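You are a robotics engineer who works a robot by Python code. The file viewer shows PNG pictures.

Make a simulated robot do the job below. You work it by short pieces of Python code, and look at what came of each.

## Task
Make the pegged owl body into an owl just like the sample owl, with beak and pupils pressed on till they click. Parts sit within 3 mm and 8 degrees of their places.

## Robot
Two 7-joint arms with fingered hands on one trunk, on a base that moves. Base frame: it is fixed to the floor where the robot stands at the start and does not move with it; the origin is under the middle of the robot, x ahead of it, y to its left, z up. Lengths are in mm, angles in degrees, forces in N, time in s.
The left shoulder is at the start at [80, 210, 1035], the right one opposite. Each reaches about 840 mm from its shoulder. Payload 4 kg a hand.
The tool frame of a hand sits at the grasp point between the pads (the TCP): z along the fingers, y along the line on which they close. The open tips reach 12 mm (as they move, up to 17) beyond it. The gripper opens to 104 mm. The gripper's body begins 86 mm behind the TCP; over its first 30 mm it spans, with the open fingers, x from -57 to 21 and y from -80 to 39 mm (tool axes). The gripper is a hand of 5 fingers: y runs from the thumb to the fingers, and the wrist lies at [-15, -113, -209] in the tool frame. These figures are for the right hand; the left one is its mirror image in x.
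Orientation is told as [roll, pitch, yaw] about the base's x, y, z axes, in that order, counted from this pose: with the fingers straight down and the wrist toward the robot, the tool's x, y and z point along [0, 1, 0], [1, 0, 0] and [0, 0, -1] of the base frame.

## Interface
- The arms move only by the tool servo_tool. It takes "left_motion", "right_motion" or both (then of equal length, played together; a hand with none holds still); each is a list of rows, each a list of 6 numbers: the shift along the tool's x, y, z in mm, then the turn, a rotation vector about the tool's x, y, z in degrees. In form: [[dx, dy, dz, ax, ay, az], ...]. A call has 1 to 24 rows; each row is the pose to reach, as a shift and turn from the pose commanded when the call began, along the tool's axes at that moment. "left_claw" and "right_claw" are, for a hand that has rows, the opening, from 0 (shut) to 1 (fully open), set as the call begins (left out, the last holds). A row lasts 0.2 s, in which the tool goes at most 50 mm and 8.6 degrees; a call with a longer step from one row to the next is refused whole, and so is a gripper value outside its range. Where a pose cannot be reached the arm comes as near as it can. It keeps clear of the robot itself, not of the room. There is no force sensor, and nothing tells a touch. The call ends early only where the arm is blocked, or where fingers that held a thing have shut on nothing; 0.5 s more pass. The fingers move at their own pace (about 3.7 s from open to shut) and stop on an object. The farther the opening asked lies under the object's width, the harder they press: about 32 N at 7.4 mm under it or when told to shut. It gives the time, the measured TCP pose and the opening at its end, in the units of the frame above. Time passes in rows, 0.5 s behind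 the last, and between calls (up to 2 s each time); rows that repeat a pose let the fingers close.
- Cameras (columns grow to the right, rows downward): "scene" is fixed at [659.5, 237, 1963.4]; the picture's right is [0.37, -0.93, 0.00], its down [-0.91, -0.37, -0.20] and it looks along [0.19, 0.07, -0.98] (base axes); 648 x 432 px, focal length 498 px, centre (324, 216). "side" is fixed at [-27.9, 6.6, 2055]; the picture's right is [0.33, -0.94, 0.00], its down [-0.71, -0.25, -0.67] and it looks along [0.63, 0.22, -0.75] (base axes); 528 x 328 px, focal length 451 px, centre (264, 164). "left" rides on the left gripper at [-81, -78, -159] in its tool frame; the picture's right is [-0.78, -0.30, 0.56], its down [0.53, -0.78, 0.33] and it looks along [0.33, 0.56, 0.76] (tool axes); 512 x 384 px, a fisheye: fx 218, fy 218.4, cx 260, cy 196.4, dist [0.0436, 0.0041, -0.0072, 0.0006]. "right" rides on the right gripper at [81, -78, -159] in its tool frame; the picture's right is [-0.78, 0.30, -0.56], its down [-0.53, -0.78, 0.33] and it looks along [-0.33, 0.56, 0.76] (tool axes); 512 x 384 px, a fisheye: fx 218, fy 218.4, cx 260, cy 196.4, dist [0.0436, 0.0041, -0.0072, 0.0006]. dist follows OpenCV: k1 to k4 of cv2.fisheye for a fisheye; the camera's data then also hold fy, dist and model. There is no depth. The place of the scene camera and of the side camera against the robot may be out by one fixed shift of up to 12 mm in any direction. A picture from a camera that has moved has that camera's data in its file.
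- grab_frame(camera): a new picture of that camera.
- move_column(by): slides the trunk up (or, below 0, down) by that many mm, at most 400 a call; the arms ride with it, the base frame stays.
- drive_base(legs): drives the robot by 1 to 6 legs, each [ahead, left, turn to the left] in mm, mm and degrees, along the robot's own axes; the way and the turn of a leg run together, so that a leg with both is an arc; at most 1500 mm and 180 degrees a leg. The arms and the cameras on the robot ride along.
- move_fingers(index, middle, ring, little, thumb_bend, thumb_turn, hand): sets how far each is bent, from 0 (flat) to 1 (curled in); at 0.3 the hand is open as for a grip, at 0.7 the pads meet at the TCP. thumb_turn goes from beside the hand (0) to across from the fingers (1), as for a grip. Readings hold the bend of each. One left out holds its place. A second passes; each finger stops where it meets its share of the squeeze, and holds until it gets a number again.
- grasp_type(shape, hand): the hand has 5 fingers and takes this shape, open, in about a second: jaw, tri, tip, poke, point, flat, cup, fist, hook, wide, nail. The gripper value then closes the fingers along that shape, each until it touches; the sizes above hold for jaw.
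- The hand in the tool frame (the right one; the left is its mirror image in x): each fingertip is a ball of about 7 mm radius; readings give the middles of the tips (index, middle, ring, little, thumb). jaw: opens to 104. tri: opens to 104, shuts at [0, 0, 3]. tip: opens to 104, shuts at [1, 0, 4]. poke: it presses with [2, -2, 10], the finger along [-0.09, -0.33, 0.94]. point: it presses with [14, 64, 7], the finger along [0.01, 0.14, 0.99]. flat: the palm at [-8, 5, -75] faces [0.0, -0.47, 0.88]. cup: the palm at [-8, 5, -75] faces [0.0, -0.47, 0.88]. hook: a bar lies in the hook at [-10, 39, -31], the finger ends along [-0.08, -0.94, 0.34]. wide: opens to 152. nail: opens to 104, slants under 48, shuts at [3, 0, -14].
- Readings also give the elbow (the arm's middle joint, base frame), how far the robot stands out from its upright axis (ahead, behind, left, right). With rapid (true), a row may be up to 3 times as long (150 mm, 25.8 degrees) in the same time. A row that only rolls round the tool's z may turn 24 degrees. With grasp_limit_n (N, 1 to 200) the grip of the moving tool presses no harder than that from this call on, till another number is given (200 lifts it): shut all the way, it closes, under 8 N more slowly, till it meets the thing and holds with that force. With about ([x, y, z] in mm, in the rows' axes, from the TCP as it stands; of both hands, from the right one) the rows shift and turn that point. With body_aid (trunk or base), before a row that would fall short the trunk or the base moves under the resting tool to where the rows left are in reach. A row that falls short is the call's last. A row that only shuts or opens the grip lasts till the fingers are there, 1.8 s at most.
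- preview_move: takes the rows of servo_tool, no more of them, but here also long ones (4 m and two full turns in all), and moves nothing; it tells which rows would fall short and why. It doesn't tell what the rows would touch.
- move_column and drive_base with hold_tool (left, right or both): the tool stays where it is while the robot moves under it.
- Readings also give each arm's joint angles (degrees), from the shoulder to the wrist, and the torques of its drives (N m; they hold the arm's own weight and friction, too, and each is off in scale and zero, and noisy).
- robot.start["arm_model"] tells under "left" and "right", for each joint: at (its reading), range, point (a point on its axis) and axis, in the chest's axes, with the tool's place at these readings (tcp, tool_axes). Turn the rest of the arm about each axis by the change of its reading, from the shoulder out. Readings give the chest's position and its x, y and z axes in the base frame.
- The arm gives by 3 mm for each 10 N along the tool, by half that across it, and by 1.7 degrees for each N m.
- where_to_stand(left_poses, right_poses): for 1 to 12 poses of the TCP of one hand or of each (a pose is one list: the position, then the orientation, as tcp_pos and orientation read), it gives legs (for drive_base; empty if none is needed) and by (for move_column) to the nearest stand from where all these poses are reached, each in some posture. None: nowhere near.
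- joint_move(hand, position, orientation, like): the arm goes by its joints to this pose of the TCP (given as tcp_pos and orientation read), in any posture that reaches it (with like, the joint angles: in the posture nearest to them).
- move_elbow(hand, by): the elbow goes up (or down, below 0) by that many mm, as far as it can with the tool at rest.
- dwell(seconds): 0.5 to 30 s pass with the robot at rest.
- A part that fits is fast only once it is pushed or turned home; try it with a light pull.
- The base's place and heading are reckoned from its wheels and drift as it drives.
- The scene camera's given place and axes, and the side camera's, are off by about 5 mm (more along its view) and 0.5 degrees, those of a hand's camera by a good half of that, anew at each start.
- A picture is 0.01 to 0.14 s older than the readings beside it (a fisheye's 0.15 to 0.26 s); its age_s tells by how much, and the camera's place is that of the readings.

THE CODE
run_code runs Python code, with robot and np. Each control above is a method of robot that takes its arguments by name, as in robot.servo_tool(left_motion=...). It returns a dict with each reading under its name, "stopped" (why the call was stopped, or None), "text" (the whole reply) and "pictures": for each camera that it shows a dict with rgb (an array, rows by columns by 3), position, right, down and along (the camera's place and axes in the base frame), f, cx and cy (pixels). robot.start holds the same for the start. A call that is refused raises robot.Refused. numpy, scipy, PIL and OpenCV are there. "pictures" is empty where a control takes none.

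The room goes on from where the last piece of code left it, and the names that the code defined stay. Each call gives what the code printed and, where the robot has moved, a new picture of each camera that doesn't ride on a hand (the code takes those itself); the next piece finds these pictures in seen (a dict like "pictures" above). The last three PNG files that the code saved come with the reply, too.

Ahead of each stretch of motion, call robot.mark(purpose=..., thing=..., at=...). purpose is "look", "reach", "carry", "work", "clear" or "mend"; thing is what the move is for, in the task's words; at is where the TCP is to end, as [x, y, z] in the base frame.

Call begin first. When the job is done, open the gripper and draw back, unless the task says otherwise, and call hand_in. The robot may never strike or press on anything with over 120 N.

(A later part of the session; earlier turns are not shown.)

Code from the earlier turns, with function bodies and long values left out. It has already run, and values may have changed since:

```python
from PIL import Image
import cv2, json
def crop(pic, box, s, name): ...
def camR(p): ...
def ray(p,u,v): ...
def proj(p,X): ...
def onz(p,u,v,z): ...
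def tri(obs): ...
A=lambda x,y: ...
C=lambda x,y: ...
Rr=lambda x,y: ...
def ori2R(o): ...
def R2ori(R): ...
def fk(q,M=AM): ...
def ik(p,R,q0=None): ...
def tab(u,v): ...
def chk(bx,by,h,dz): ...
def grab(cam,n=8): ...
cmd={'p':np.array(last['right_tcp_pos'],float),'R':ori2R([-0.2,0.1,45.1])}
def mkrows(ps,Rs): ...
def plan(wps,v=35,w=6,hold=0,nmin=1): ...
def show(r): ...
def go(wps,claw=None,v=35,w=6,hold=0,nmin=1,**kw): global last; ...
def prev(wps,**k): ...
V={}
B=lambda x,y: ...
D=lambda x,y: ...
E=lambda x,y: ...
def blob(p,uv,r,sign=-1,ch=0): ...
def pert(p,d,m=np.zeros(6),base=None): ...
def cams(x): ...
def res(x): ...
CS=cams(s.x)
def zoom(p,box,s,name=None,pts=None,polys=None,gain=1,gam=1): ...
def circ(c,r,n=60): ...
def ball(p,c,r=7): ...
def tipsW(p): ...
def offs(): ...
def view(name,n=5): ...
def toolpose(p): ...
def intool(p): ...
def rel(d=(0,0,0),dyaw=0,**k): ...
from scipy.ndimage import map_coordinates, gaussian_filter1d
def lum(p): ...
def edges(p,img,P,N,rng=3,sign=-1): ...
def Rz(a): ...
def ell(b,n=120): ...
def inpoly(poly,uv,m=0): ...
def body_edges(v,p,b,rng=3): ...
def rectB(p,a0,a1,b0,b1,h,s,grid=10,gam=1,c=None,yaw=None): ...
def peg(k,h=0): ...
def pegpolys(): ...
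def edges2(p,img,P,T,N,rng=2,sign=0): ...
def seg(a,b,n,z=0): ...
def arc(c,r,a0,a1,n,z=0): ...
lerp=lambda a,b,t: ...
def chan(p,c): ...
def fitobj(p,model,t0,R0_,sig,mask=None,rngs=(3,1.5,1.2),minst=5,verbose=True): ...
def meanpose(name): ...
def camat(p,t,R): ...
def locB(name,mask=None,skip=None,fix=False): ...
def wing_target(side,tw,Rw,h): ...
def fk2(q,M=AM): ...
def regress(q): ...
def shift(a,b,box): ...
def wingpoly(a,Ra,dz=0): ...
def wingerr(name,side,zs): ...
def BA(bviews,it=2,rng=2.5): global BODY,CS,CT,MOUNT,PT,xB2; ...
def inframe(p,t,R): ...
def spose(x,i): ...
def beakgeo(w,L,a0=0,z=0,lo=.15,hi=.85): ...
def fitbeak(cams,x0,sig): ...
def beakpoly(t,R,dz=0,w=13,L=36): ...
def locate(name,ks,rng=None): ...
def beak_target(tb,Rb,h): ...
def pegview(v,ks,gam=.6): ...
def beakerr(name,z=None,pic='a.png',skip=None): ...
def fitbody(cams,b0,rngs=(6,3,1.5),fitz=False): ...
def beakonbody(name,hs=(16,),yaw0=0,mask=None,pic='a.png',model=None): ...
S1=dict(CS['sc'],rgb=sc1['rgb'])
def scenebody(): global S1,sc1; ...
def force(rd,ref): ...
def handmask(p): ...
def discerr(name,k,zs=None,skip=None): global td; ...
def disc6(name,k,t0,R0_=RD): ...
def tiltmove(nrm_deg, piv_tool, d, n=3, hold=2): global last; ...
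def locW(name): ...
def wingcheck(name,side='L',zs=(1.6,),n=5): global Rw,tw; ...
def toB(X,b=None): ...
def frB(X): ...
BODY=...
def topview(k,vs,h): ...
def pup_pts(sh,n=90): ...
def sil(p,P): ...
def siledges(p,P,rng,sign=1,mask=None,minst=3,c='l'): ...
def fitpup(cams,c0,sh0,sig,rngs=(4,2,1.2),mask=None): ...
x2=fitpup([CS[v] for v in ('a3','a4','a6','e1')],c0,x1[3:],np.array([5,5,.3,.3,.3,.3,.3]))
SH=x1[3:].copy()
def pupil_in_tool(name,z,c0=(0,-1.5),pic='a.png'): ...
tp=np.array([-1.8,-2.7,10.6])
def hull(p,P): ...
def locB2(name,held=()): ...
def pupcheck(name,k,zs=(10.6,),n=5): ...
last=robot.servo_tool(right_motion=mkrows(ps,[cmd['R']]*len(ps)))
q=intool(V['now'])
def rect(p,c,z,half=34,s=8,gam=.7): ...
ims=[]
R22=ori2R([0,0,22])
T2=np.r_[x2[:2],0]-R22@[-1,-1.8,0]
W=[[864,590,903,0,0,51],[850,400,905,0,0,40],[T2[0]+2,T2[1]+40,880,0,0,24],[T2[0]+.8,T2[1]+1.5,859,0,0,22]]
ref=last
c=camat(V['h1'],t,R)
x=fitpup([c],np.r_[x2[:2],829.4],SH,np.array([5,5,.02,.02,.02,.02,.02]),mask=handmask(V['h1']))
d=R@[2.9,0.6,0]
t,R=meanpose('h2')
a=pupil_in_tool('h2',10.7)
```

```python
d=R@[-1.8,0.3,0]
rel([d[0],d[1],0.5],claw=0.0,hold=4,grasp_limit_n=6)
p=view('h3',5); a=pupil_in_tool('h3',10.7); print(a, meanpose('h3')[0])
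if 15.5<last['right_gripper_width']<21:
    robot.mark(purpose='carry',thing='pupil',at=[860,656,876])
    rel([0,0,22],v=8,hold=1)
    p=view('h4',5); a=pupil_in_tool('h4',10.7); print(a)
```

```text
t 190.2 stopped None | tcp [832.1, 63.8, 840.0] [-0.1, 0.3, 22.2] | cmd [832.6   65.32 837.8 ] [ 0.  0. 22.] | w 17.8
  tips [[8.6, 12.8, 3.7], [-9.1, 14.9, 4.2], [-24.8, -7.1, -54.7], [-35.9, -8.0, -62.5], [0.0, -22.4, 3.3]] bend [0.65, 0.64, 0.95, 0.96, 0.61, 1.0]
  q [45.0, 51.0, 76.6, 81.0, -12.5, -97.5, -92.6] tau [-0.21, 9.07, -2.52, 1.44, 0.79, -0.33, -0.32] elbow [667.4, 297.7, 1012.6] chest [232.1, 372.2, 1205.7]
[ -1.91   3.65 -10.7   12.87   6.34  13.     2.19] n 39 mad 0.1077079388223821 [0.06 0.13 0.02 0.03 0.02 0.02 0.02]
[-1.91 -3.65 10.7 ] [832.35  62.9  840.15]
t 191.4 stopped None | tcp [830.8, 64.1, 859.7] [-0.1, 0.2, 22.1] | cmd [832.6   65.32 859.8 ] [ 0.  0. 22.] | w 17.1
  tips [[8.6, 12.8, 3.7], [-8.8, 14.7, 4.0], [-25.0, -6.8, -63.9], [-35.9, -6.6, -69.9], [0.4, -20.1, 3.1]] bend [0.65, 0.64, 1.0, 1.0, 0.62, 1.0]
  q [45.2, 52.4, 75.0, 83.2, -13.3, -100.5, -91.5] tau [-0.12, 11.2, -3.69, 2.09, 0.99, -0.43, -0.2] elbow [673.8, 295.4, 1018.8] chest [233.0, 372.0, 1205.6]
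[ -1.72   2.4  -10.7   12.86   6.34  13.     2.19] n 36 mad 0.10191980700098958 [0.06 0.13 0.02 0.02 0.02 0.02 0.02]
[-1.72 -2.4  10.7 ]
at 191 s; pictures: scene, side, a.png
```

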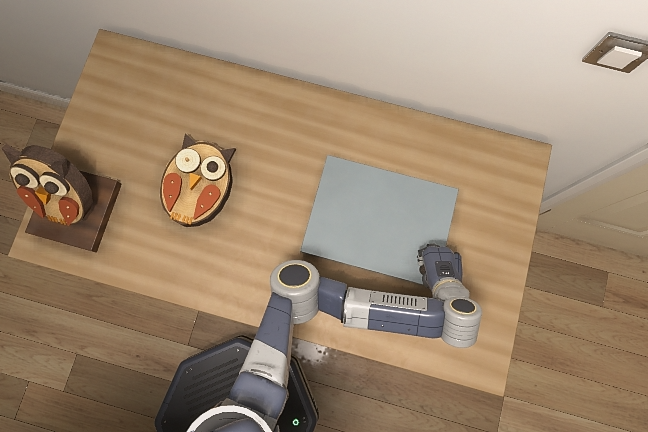

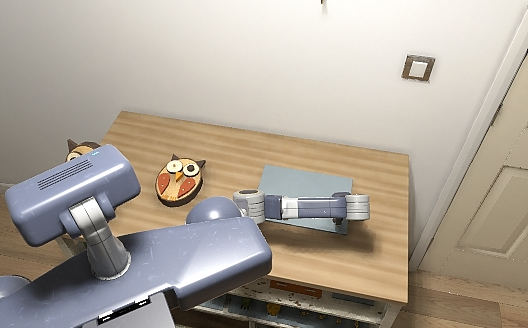

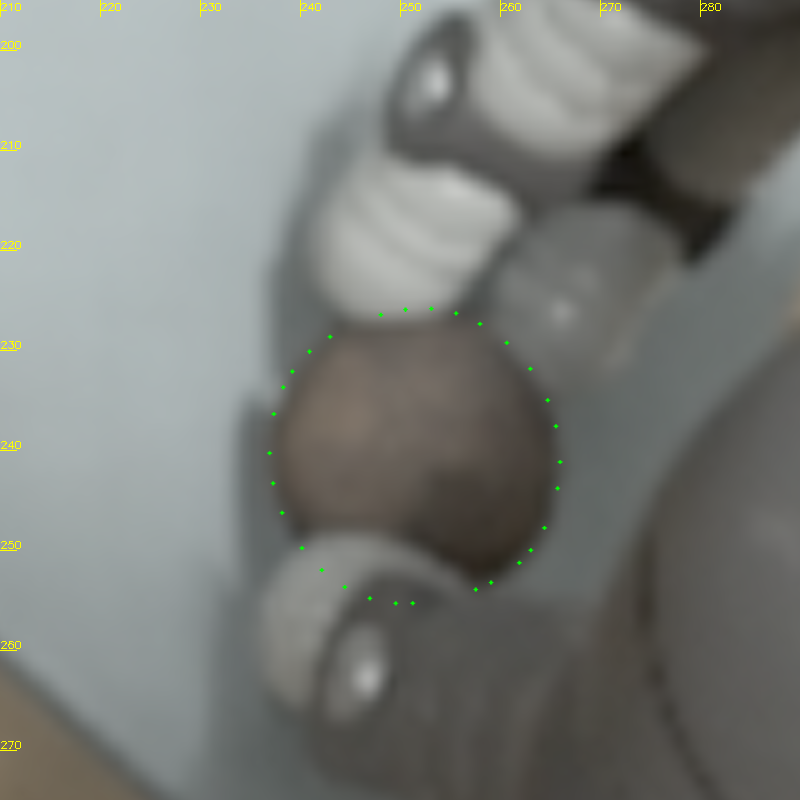

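```python
tp=np.array([-1.72,-2.4,10.7]); Ry=ori2R([0,0,3]); T=peg('eL',29)-Ry@tp; print(T); Tc=T+[1.2,1.5,-.5]
W=[[835,110,882,0,0,20],[848,400,908,0,0,10],[Tc[0]-1,Tc[1]-45,907,0,0,3.5],[*Tc,0,0,3]]
prev(W)
robot.mark(purpose='carry',thing='pupil',at=[float(T[0]),float(T[1]),876])
go(W,v=36,hold=2); ref=last
e=pupcheck('h5','eL',zs=(10.7,))
x=fitpup([CS['h5'],CS['pp4']],peg('eR',11),SH,np.array([3,3,5,.02,.02,.02,.02]),mask=handmask(V['pp4'])); print(x[:3]-peg('eR'))
x=fitpup([CS['h5']],peg('eR',11),SH,np.array([.05,.05,5,.02,.02,.02,.02])); print(x[:3]-peg('eR'))
zoom(CS['h5'],(130,150,350,384),4.5,'b.png',pts=list(sil(CS['h5'],pup_pts(SH)+x[:3])[::2]),gam=.7)
```

```text
[860.21 655.6  893.65]
every row is in reach
right fingertips at the last pose, as now bent (base frame): [[872.0, 665.0, 891.0], [875.0, 648.0, 891.0], [854.0, 630.0, 959.0], [855.0, 619.0, 965.0], [840.0, 654.0, 892.0]]
t 196.7 stopped None | tcp [858.8, 652.4, 894.3] [0.1, 0.0, 3.0] | cmd [861.41 657.1  893.15] [0. 0. 3.] | w 16.3
  tips [[8.6, 12.8, 3.7], [-9.3, 15.0, 4.2], [-25.0, -4.6, -65.9], [-36.9, -6.3, -71.4], [0.4, -20.1, 3.1]] bend [0.65, 0.64, 1.0, 1.0, 0.62, 1.0]
  q [-36.4, 64.4, 73.0, 67.6, -70.9, -59.1, 18.9] tau [0.0, 13.38, -4.93, 1.53, 0.01, 0.37, -0.26] elbow [455.9, 544.9, 1069.4] chest [233.9, 373.9, 1204.6]
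h5 d [ 0.08 -0.24 -1.37 -0.01  0.   -0.21] n 36 mad 0.09 lm ['Ra', 'Rb', 'La', 'Lb'] [ 0.07 -0.13  0.12 -0.03  0.02 -0.1  -0.25 -0.15] tool [858.58 651.44 892.87] [0.11 0.06 2.73]
[ -1.83   2.72 -10.7   12.84   6.33  13.     2.19] n 25 mad 0.20410290677102694 [0.11 0.18 0.02 0.03 0.02 0.02 0.02]
z 10.7 err [-1.97 -4.26 28.21]
[864.09 591.75 864.43  12.85   6.34  13.     2.19] n 54 mad 0.09656110207703637 [0.39 0.08 0.64 0.02 0.02 0.02 0.02]
[ 1.01 -0.18 10.48]
[863.08 591.93 865.03  12.85   6.34  13.     2.19] n 18 mad 0.078819904321024 [0.05 0.05 0.22 0.02 0.02 0.02 0.02]
[ 0.    0.   11.08]
at 197 s; pictures: scene, side, a.png, b.png
```

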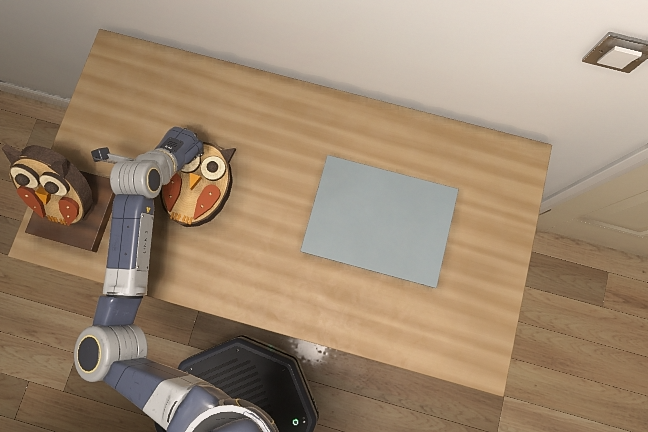

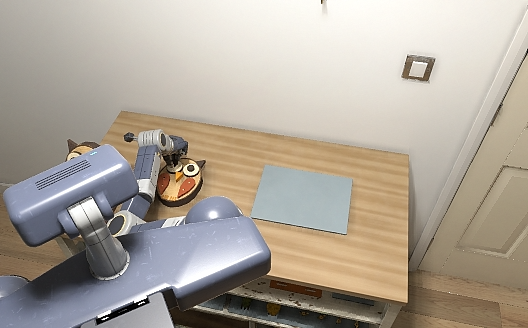

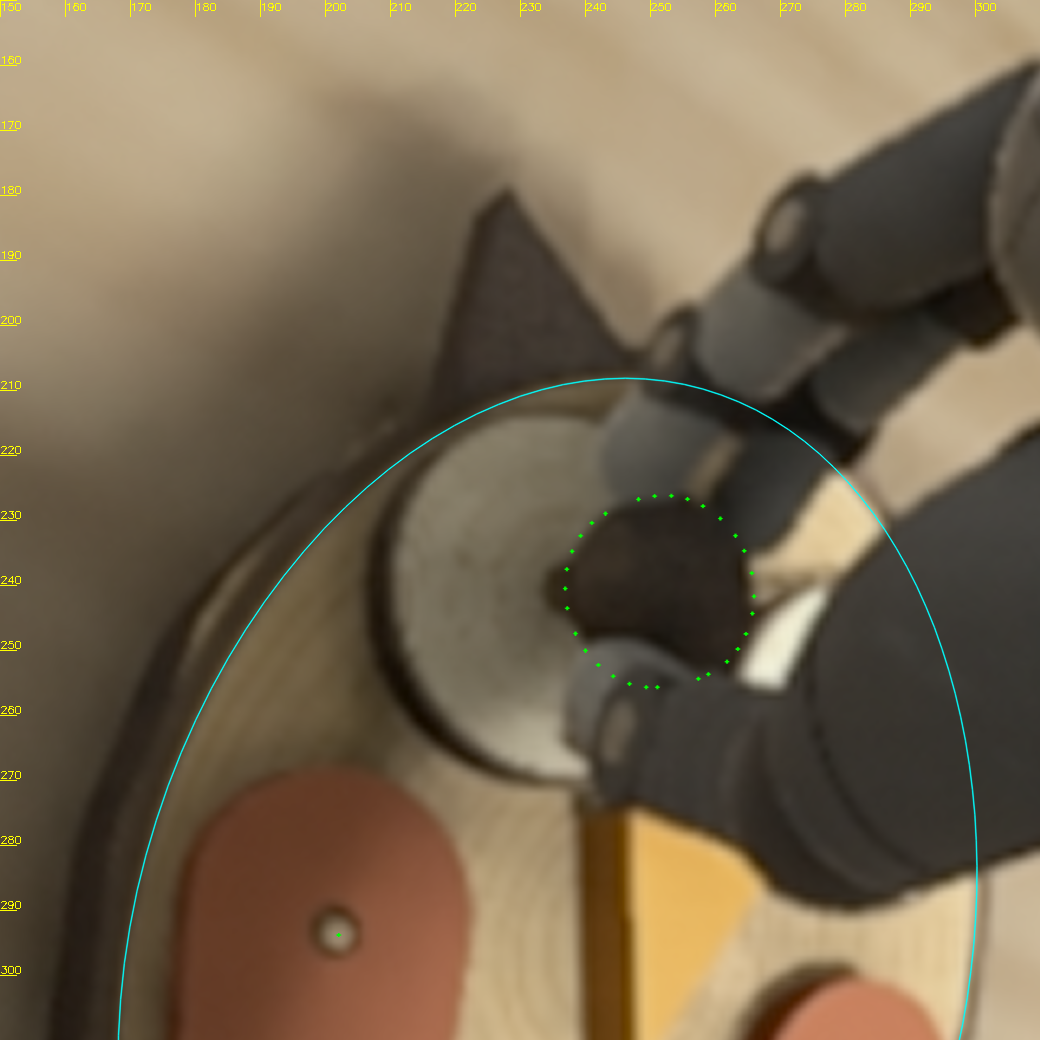

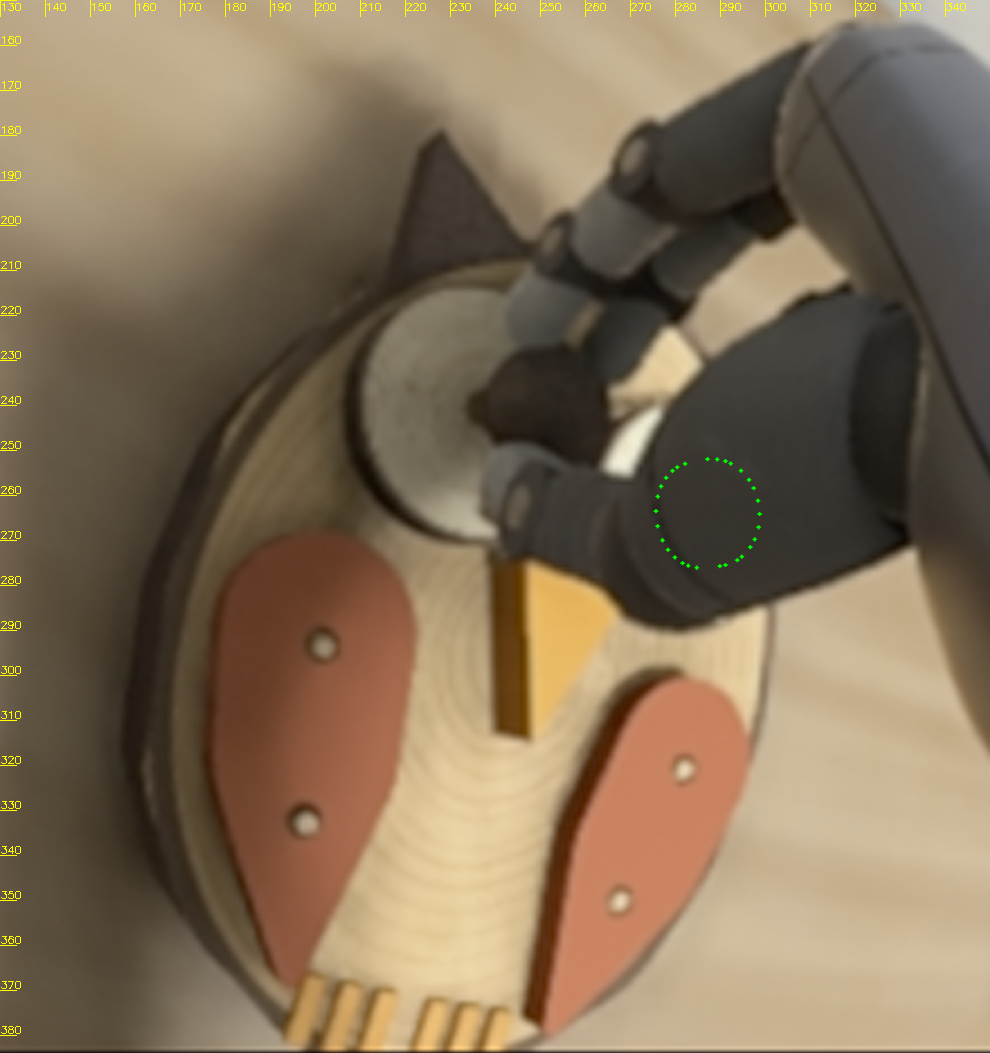

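```python
rel([1.7,3.7,-5.5],v=3,hold=2); ref=last
e=pupcheck('h6','eL',zs=(10.7,))
```

```text
t 197.8 stopped None | tcp [861.7, 656.8, 888.7] [0.1, 0.0, 3.0] | cmd [863.11 660.8  887.65] [0. 0. 3.] | w 16.3
  tips [[8.6, 12.8, 3.7], [-9.3, 15.0, 4.2], [-25.0, -4.6, -65.9], [-36.9, -6.3, -71.4], [0.4, -20.1, 3.1]] bend [0.65, 0.64, 1.0, 1.0, 0.62, 1.0]
  q [-35.4, 64.3, 72.6, 65.2, -71.3, -58.4, 20.6] tau [-0.03, 12.71, -4.47, 1.74, 0.12, 0.5, -0.21] elbow [460.8, 546.8, 1068.5] chest [234.0, 374.0, 1204.6]
h6 d [ 0.7   0.2  -0.83 -0.01  0.   -0.27] n 37 mad 0.1 lm ['Ra', 'Rb', 'La', 'Lb'] [ 0.21  0.03  0.11  0.11 -0.08 -0.53  0.1  -0.08] tool [861.97 656.63 887.62] [0.03 0.06 2.75]
[ -2.19   2.67 -10.7   12.84   6.33  13.     2.19] n 38 mad 0.09870295993942611 [0.06 0.12 0.02 0.02 0.02 0.02 0.02]
z 10.7 err [ 1.5   0.56 22.97]
at 198 s; pictures: scene, side, a.png
```

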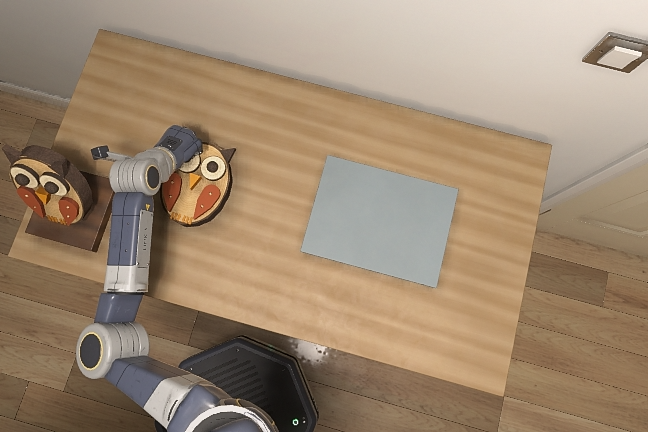

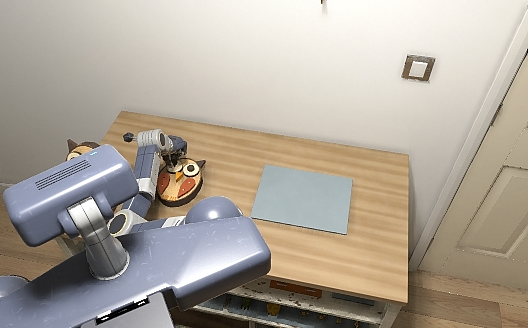

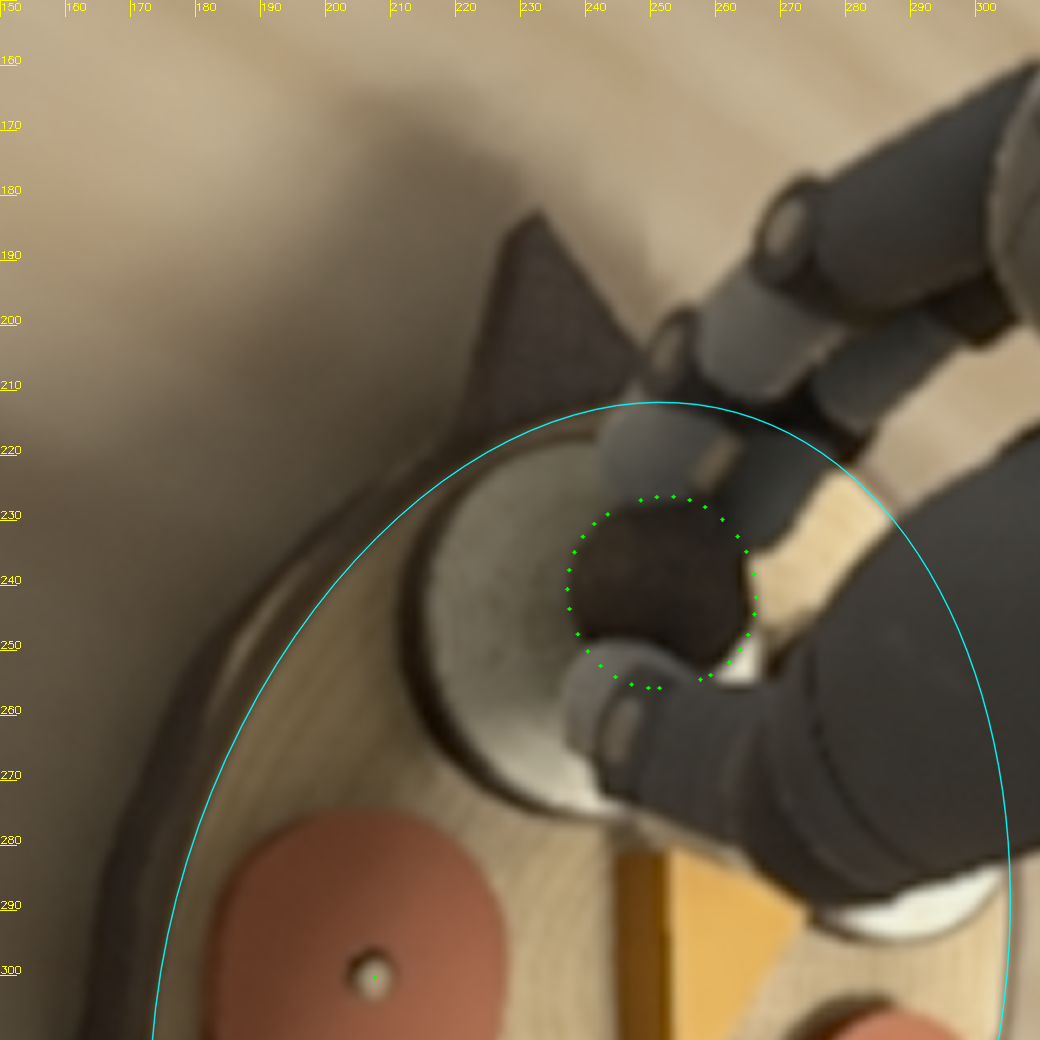

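```python
rel([-1.0,-0.7,-2.0],v=3,hold=2); ref=last
e=pupcheck('h7','eL',zs=(10.7,))
if np.hypot(*e[:2])<0.95:
    rel([-e[0]*.3,-e[1]*.3,-(e[2]-17.3)],v=1.5,hold=2); print(force(last,ref)[0])
    e=pupcheck('h8','eL',zs=(10.7,))
```

```text
t 198.5 stopped None | tcp [859.9, 657.4, 887.6] [0.1, 0.0, 3.0] | cmd [862.11 660.1  885.65] [0. 0. 3.] | w 16.3
  tips [[8.6, 12.8, 3.7], [-9.3, 15.0, 4.2], [-25.0, -4.6, -65.9], [-36.9, -6.3, -71.4], [0.4, -20.1, 3.1]] bend [0.65, 0.64, 1.0, 1.0, 0.62, 1.0]
  q [-35.7, 64.0, 72.7, 65.5, -71.2, -58.3, 20.6] tau [-0.05, 13.27, -4.75, 1.63, -0.01, 0.37, -0.22] elbow [458.4, 548.3, 1068.2] chest [234.0, 373.9, 1204.6]
h7 d [ 1.96  0.1  -2.24 -0.01 -0.   -0.25] n 35 mad 0.11 lm ['Ra', 'Rb', 'La', 'Lb'] [ 0.08  0.02  0.09  0.09 -0.21 -0.17  0.1  -0.23] tool [861.13 656.16 885.51] [0.09 0.02 2.71]
[ -2.23   2.48 -10.7   12.85   6.34  13.     2.19] n 36 mad 0.11214339326572291 [0.07 0.14 0.02 0.02 0.02 0.02 0.02]
z 10.7 err [ 0.85  0.07 20.86]
t 199.6 stopped None | tcp [859.7, 656.0, 882.2] [0.1, 0.0, 3.0] | cmd [861.86 660.08 882.09] [0. 0. 3.] | w 16.8
  tips [[8.6, 12.8, 3.7], [-9.3, 15.0, 4.2], [-25.0, -4.6, -65.9], [-36.9, -6.3, -71.4], [0.4, -20.1, 3.1]] bend [0.66, 0.64, 1.0, 1.0, 0.62, 1.0]
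  q [-35.7, 63.6, 72.8, 65.3, -71.0, -58.0, 20.9] tau [-0.09, 12.86, -4.6, 2.04, -0.01, 0.43, -0.21] elbow [457.8, 543.7, 1064.5] chest [234.0, 373.9, 1204.6]
[-0.44  0.09  0.34]
h8 d [ 1.41  0.01 -1.15 -0.01 -0.   -0.16] n 36 mad 0.09 lm ['Ra', 'Rb', 'La', 'Lb'] [ 0.3  -0.15  0.08  0.04  0.05 -0.05 -0.19 -0.18] tool [860.68 655.95 881.2 ] [0.1  0.06 2.8 ]
[ -2.17   2.53 -10.7   12.85   6.34  13.     2.19] n 38 mad 0.10320576789090516 [0.06 0.13 0.02 0.02 0.02 0.02 0.02]
z 10.7 err [ 0.35 -0.08 16.54]
at 200 s; pictures: scene, side, a.png
```

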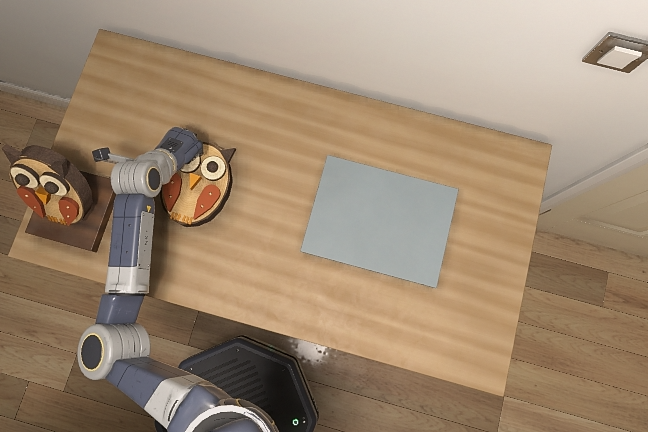

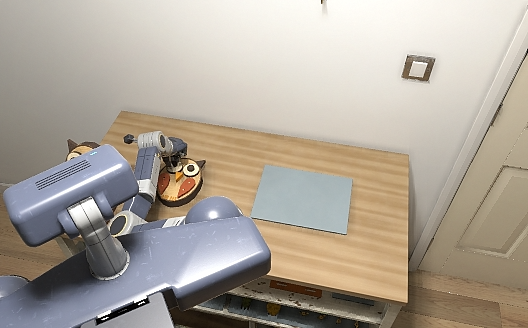

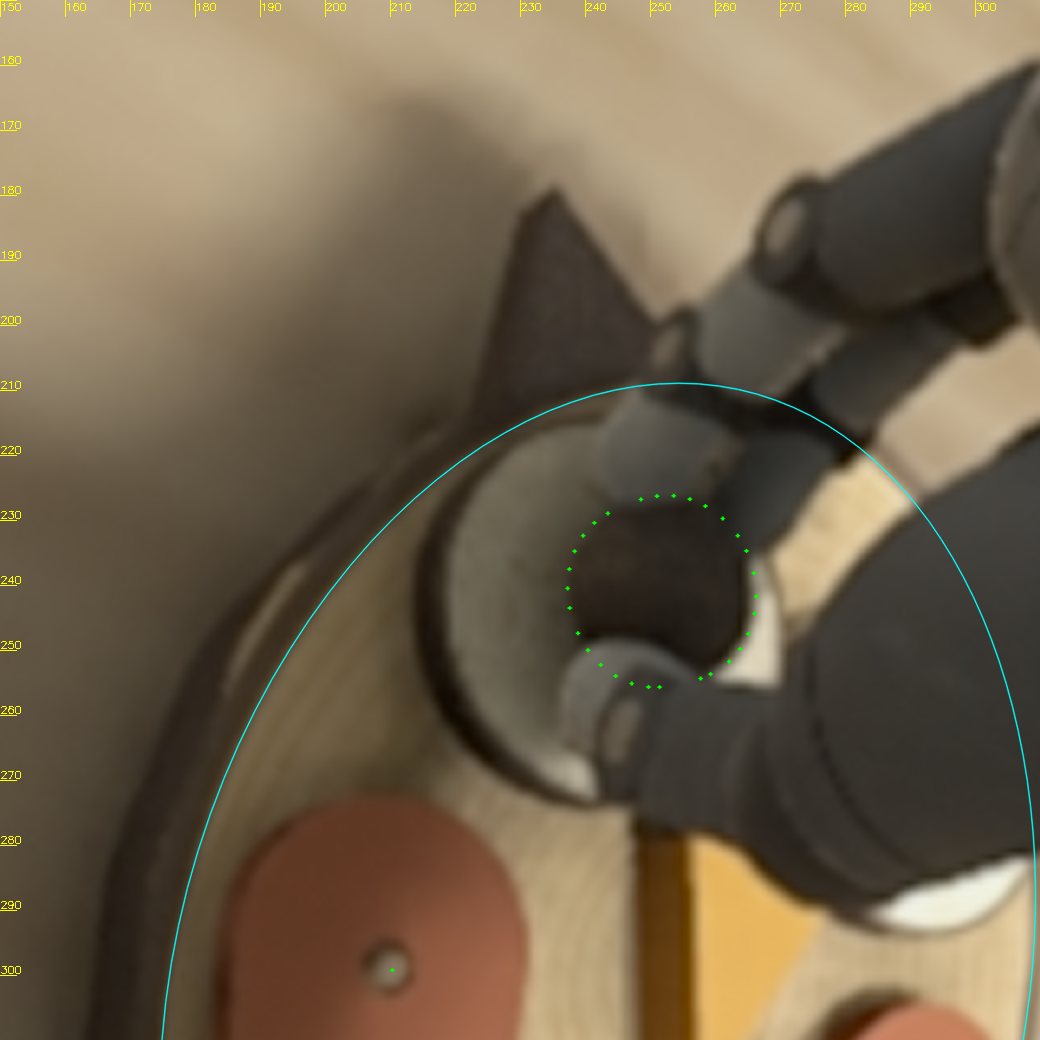

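```python
ref=last
rel([-.1,0,-8.0],v=2.5,hold=2); print(force(last,ref)[0])
e=pupcheck('h9','eL',zs=(10.7,))
def nearedge(nm,k,angs):
    out=[]
    for ang in angs:
        u=np.array([np.cos(np.radians(ang)),np.sin(np.radians(ang)),0])
        r_=np.arange(8,17,.05); uv=proj(CS[nm],peg(k,10)+r_[:,None]*u); g=gaussian_filter1d(map_coordinates(chan(CS[nm],'l'),[uv[:,1],uv[:,0]],order=3),8,order=1); e1=r_[g.argmax()]
        r_=np.arange(24,31,.05); uv=proj(CS[nm],peg(k,10)+r_[:,None]*u); g=gaussian_filter1d(map_coordinates(chan(CS[nm],'l'),[uv[:,1],uv[:,0]],order=3),8,order=1); e2=r_[g.argmin()]
        out.append((round(e1,2),round(e2,2)))
    print(nm,np.array(out).T.tolist(),np.mean(out,0))
AL=(100,110,120,130,140,150); nearedge('h9','eL',AL)
```

```text
t 201.2 stopped None | tcp [861.3, 658.3, 875.4] [0.2, 0.1, 2.8] | cmd [861.76 660.08 874.09] [0. 0. 3.] | w 17.2
  tips [[8.3, 11.9, 3.5], [-8.2, 13.7, 4.7], [-25.0, -4.6, -65.9], [-36.9, -6.3, -71.4], [-1.2, -19.3, 2.8]] bend [0.67, 0.65, 1.0, 1.0, 0.62, 1.0]
  q [-35.3, 63.0, 72.7, 64.2, -71.0, -57.3, 21.8] tau [-0.99, 11.79, -3.58, 1.25, 0.48, 0.32, -0.22] elbow [461.2, 543.4, 1063.0] chest [233.5, 373.4, 1204.7]
[-0.32 -1.82  3.48]
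h9 d [ 0.61  0.53 -1.67 -0.02 -0.   -0.15] n 36 mad 0.09 lm ['Ra', 'Rb', 'La', 'Lb'] [ 0.59 -0.22  0.3   0.09 -0.26 -0.89 -0.2  -0.03] tool [861.68 657.41 874.73] [0.14 0.05 2.71]
[ -3.65   2.89 -10.7   12.85   6.34  13.     2.19] n 31 mad 0.1120879327859256 [0.07 0.18 0.02 0.02 0.02 0.02 0.02]
z 10.7 err [ 1.05 -0.11 10.07]
h9 [[12.5, 12.4, 12.2, 12.25, 12.2, 11.85], [27.55, 27.8, 27.75, 28.05, 27.75, 27.95]] [12.23 27.81]
at 201 s; pictures: scene, side, a.png
```

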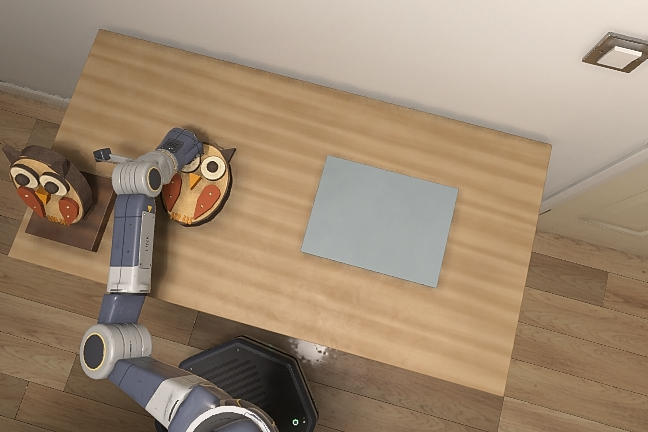

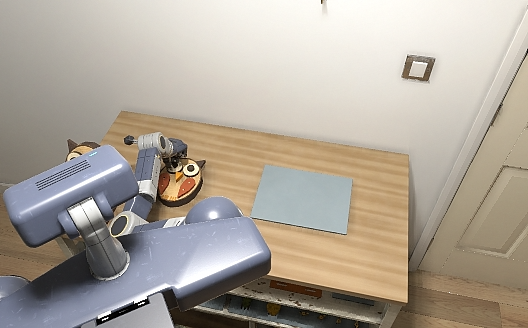

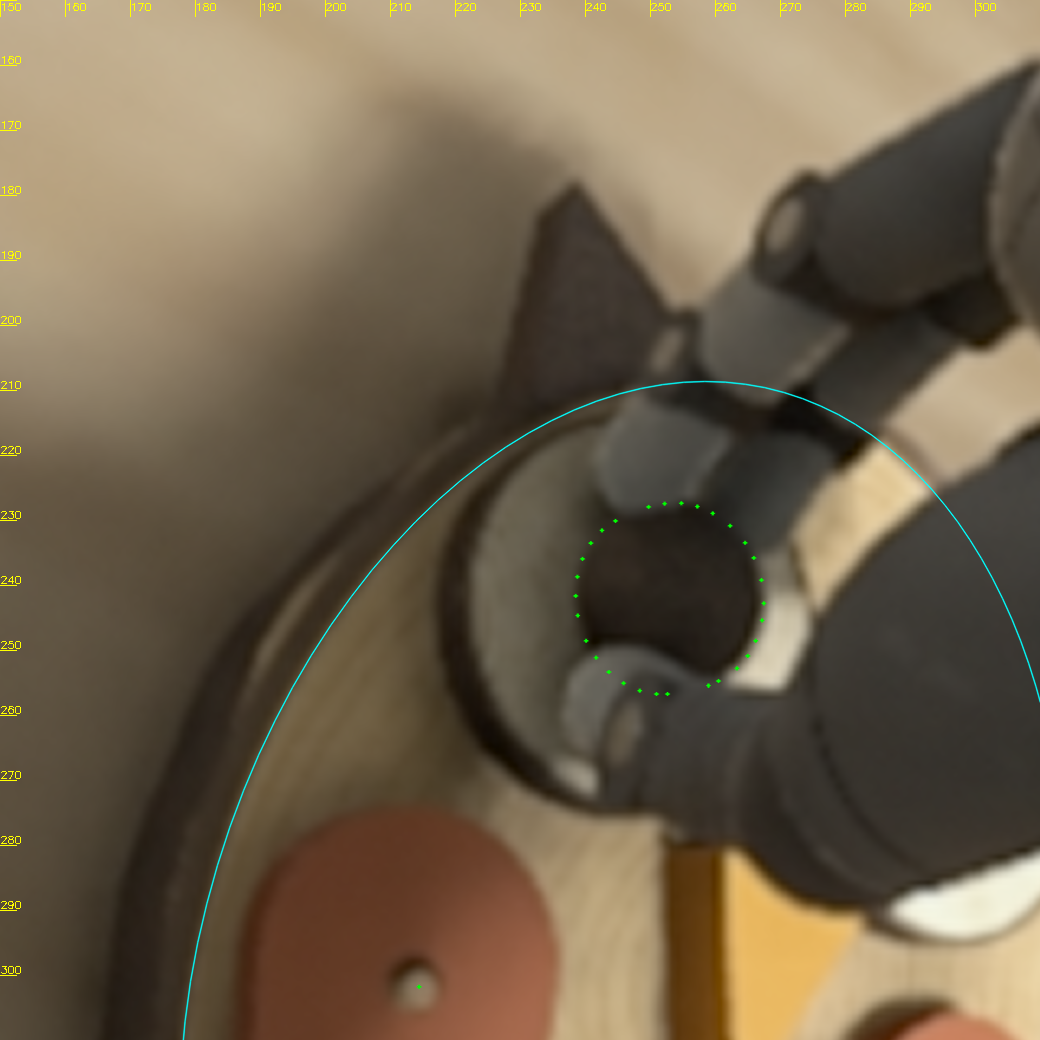

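```python
robot.mark(purpose='work',thing='pupil',at=[860,655,894])
go([[861.5,659.6,875.5,0,0,3]],claw=0.29,hold=2)
p=view('h10',5); t,R=locB2('h10'); nearedge('h10','eL',AL)
go([[861.0,658.7,894.5,0,0,3]],v=9)
p=view('h11',5); t,R=locB2('h11'); nearedge('h11','eL',AL)
for nm in ('h10','h11'):
    x=fitpup([CS[nm]],peg('eL',11),SH,np.array([3,3,.02,.02,.02,.02,.02]),mask=handmask(V[nm])); print(x[:3]-peg('eL'))
a=R.T@(peg('eL',24)-t); d=R@np.r_[a[:2]-[-1,-2],0]*.7
rel([d[0],d[1],0],claw=0.0,hold=2,grasp_limit_n=15)
ref=last
p=view('h12',5); t,R=locB2('h12'); nearedge('h12','eL',AL)
print('peg in tool',R.T@(peg('eL',24)-t))
ims=[]
for nm in ('h9','h10','h11','h12'):
    im=rect(CS[nm],peg('eL'),BODY[2]+10,s=6,gam=.55); cv2.putText(im,nm,(5,15),0,.6,(255,0,0),2); ims.append(im)
Image.fromarray(np.vstack([np.hstack(ims[:2]),np.hstack(ims[2:])])).save('a.png')
```

```text
t 202.2 stopped None | tcp [858.9, 658.9, 876.5] [0.3, 0.1, 2.8] | cmd [861.5 659.6 875.5] [0. 0. 3.] | w 28.8
  tips [[8.1, 21.1, 3.6], [-8.6, 22.4, 3.8], [-25.1, -5.6, -62.3], [-36.7, -8.2, -68.6], [0.5, -26.3, 2.7]] bend [0.59, 0.59, 0.99, 1.0, 0.58, 1.0]
  q [-35.5, 63.0, 72.7, 64.4, -70.9, -57.4, 21.8] tau [-0.19, 12.11, -4.36, 1.86, 0.01, 0.42, -0.25] elbow [460.3, 541.5, 1066.1] chest [233.9, 373.9, 1204.6]
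h10 d [ 1.69 -0.65 -1.73 -0.01  0.   -0.07] n 36 mad 0.08 lm ['Ra', 'Rb', 'Lb'] [ 0.21  0.    0.16  0.14  0.11 -0.35] tool [860.38 658.27 874.84] [0.18 0.07 2.86]
h10 [[12.55, 12.35, 12.35, 12.55, 12.05, 12.0], [27.5, 27.65, 27.7, 27.55, 27.65, 28.0]] [12.31 27.67]
t 203.3 stopped None | tcp [859.4, 656.7, 895.8] [0.3, 0.1, 2.8] | cmd [861.  658.7 894.5] [0. 0. 3.] | w 29.2
  tips [[7.6, 22.1, 4.2], [-9.1, 22.4, 4.3], [-24.9, -6.8, -56.0], [-36.2, -9.0, -61.4], [0.6, -23.0, 3.3]] bend [0.58, 0.59, 0.95, 0.96, 0.59, 1.0]
  q [-36.1, 65.1, 73.0, 66.3, -71.9, -58.9, 19.8] tau [-0.78, 13.25, -4.81, 1.85, -0.01, 0.34, -0.24] elbow [461.6, 549.3, 1075.7] chest [232.8, 372.6, 1206.5]
h11 d [ 1.71 -0.85 -1.78 -0.02 -0.01 -0.2 ] n 36 mad 0.09 lm ['Ra', 'Rb', 'La', 'Lb'] [ 0.3  -0.15  0.12  0.03 -0.21 -0.16 -0.19 -0.16] tool [860.99 655.68 894.29] [0.15 0.1  2.64]
h11 [[12.1, 12.15, 12.2, 11.95, 11.95, 11.7], [27.15, 27.3, 27.1, 27.65, 27.7, 27.7]] [12.01 27.43]
[858.16 653.55 864.95  12.96   6.34  13.     2.19] n 49 mad 0.11255396348288807 [0.09 0.08 0.02 0.06 0.02 0.02 0.02]
[ 0.25 -0.21 11.  ]
[858.5  653.52 864.95  12.86   6.34  13.     2.19] n 51 mad 0.08190203524457434 [0.07 0.06 0.02 0.02 0.02 0.02 0.02]
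[ 0.6  -0.24 11.  ]
t 205.2 stopped None | tcp [857.9, 656.3, 896.7] [0.3, 0.1, 2.8] | cmd [860.23 658.09 894.5 ] [0. 0. 3.] | w 0.1
  tips [[8.5, 3.2, 3.8], [-7.8, 3.7, 3.2], [-23.7, -6.4, -60.4], [-36.0, -6.8, -66.4], [0.4, -5.6, 3.1]] bend [0.7, 0.71, 0.99, 1.0, 0.7, 1.0]
  q [-36.2, 65.0, 73.0, 66.5, -71.8, -59.0, 19.8] tau [-0.15, 12.98, -4.87, 1.79, 0.01, 0.44, -0.2] elbow [456.3, 546.7, 1076.5] chest [232.8, 372.6, 1206.5]
h12 d [ 1.61 -0.24 -1.95 -0.02 -0.01 -0.15] n 35 mad 0.1 lm ['Ra', 'Rb', 'La', 'Lb'] [ 0.26 -0.07  0.11  0.04 -0.25 -0.11 -0.21 -0.19] tool [859.68 655.53 894.76] [0.2  0.17 2.71]
h12 [[11.8, 12.15, 12.15, 11.8, 11.7, 11.6], [27.45, 27.55, 27.5, 27.95, 27.55, 27.7]] [11.87 27.62]
peg in tool [-1.74 -1.81 16.81]
at 205 s; pictures: scene, side, a.png
```

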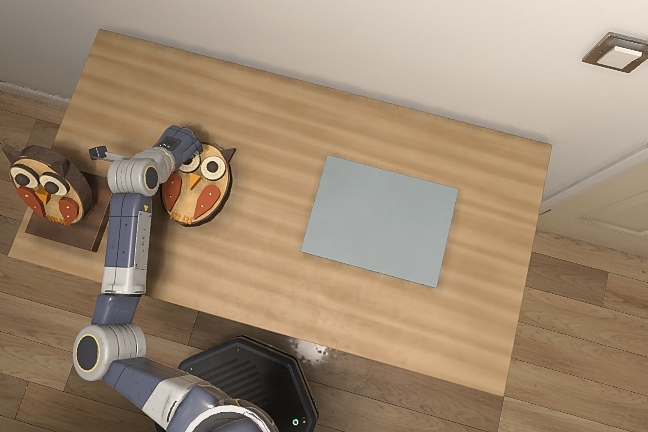

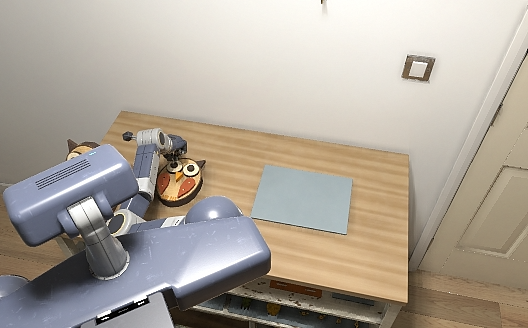

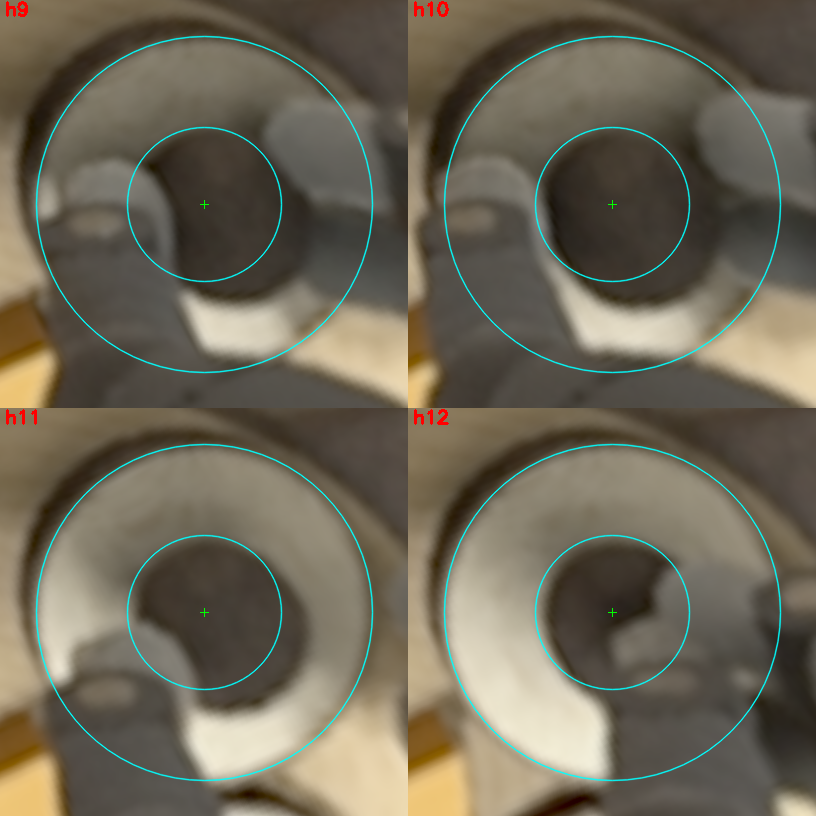

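```python
robot.mark(purpose='work',thing='pupil',at=[859.5,655,886])
go([[860.2,657.7,879,0,0,3]],v=3.5,hold=1)
print(force(last,ref)[0])
p=view('h13',5); t,R=locB2('h13'); nearedge('h13','eL',AL); print('peg in tool',R.T@(peg('eL',24)-t))
Image.fromarray(np.hstack([rect(CS[nm],peg('eL'),BODY[2]+10,s=7,gam=.55) for nm in ('h12','h13')])).save('a.png')
```

```text
t 207.1 stopped None | tcp [859.1, 656.5, 890.2] [0.5, -0.2, 2.9] | cmd [860.2 657.7 879. ] [0. 0. 3.] | w 0.1
  tips [[8.0, 2.9, 3.6], [-10.3, 1.7, 3.0], [-25.1, -4.9, -64.3], [-35.5, -6.2, -68.8], [0.5, -3.1, 1.6]] bend [0.71, 0.72, 1.0, 1.0, 0.7, 1.0]
  q [-35.7, 64.1, 73.0, 65.6, -71.1, -58.0, 20.4] tau [1.96, 5.99, 0.19, -0.67, -0.18, -0.43, -0.32] elbow [460.4, 543.4, 1071.7] chest [229.1, 371.3, 1207.8]
[-5.3   0.29 16.92]
h13 d [ 0.57 -0.42 -1.65 -0.01 -0.   -0.23] n 35 mad 0.08 lm ['Ra', 'Rb', 'La', 'Lb'] [ 0.31 -0.08 -0.04  0.09 -0.16 -0.19 -0.03 -0.07] tool [859.19 655.19 888.69] [ 0.47 -0.22  2.72]
h13 [[12.1, 12.05, 12.05, 11.95, 12.05, 12.0], [27.3, 27.45, 27.55, 27.2, 27.3, 27.55]] [12.03 27.39]
peg in tool [-1.46 -1.39 10.73]
at 207 s; pictures: scene, side, a.png
```

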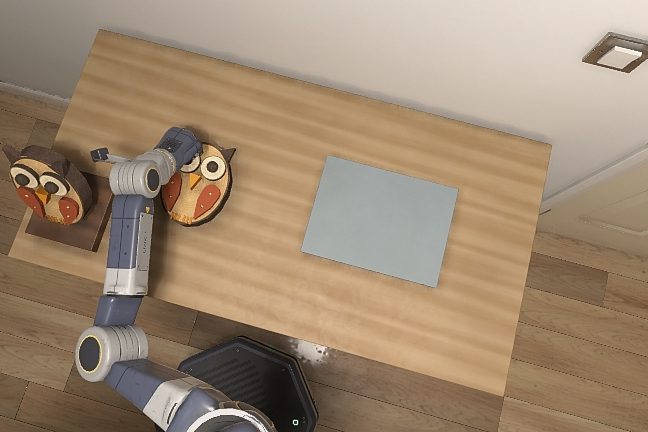

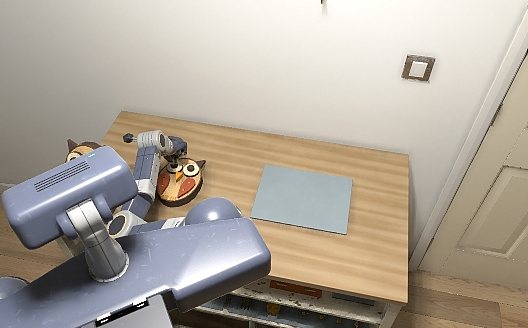

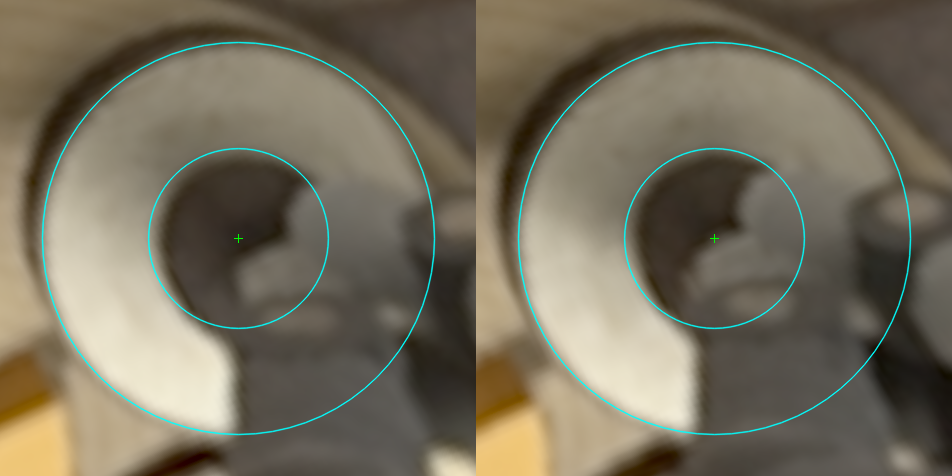

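```python
go([[859.6,657.6,870.5,0,0,3]],v=3,hold=1)
print(force(last,ref)[0])
p=view('h14',5); t,R=locB2('h14'); nearedge('h14','eL',AL); a=R.T@(peg('eL',24)-t); print('peg in tool',a)
ims=['h13','h14']
if last['stopped'] is None and last['right_gripper_width']<2 and np.hypot(a[0]+1,a[1]+1)<3:
    go([[859.3,657.6,863,0,0,3]],v=2.5,hold=1)
    print(force(last,ref)[0])
    p=view('h15',5); t,R=locB2('h15'); nearedge('h15','eL',AL); print('peg in tool',R.T@(peg('eL',24)-t)); ims.append('h15')
Image.fromarray(np.hstack([rect(CS[nm],peg('eL'),BODY[2]+10,s=6,gam=.55) for nm in ims])).save('a.png')
```

```text
t 208.2 stopped None | tcp [856.8, 657.2, 889.9] [0.7, -0.5, 3.0] | cmd [859.6 657.6 870.5] [0. 0. 3.] | w 0.1
  tips [[8.0, 2.9, 3.6], [-9.4, 1.1, 2.1], [-24.8, -4.1, -64.9], [-36.5, -6.2, -70.2], [-1.5, -3.4, 1.8]] bend [0.7, 0.72, 1.0, 1.0, 0.7, 1.0]
  q [-35.6, 63.8, 72.8, 65.3, -70.9, -57.6, 20.8] tau [2.17, 1.03, 3.42, -2.91, 0.15, -1.18, -0.37] elbow [462.5, 545.2, 1070.0] chest [227.5, 369.6, 1205.7]
[-7.75 -1.04 28.66]
h14 d [ 2.49 -0.41 -1.66 -0.02 -0.01 -0.13] n 34 mad 0.1 lm ['Ra', 'Rb', 'La', 'Lb'] [ 0.16  0.    0.12 -0.02 -0.56 -0.08 -0.25 -0.19] tool [858.76 656.19 888.49] [ 0.6  -0.54  2.84]
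h14 [[12.05, 12.3, 12.4, 12.1, 12.1, 11.85], [27.5, 27.7, 27.7, 27.6, 27.45, 27.6]] [12.13 27.59]
peg in tool [-2.49 -1.07 10.5 ]
t 209.3 stopped None | tcp [856.5, 657.3, 889.8] [0.9, -1.0, 3.0] | cmd [859.3 657.6 863. ] [0. 0. 3.] | w 0.1
  tips [[8.0, 2.9, 3.6], [-9.4, 1.1, 2.1], [-24.8, -4.1, -64.9], [-36.5, -6.2, -70.2], [-1.5, -3.4, 1.8]] bend [0.7, 0.72, 1.0, 1.0, 0.7, 1.0]
  q [-35.5, 63.4, 72.6, 65.0, -70.7, -57.0, 21.2] tau [2.41, -5.18, 7.89, -5.88, 0.52, -2.51, -0.44] elbow [461.8, 541.4, 1066.3] chest [225.0, 369.7, 1207.3]
[-9.51 -1.99 43.28]
h15 d [ 2.07  0.33 -0.98 -0.01 -0.01 -0.14] n 34 mad 0.1 lm ['Ra', 'Rb', 'La', 'Lb'] [ 0.14 -0.09  0.03 -0.05 -0.15 -0.19 -0.2  -0.08] tool [858.6  656.37 888.58] [ 0.82 -1.02  2.84]
h15 [[12.1, 12.05, 12.1, 12.05, 12.1, 11.85], [27.45, 27.4, 27.7, 27.2, 27.45, 27.45]] [12.04 27.44]
peg in tool [-2.72 -1.01 10.57]
at 209 s; pictures: scene, side, a.png
```

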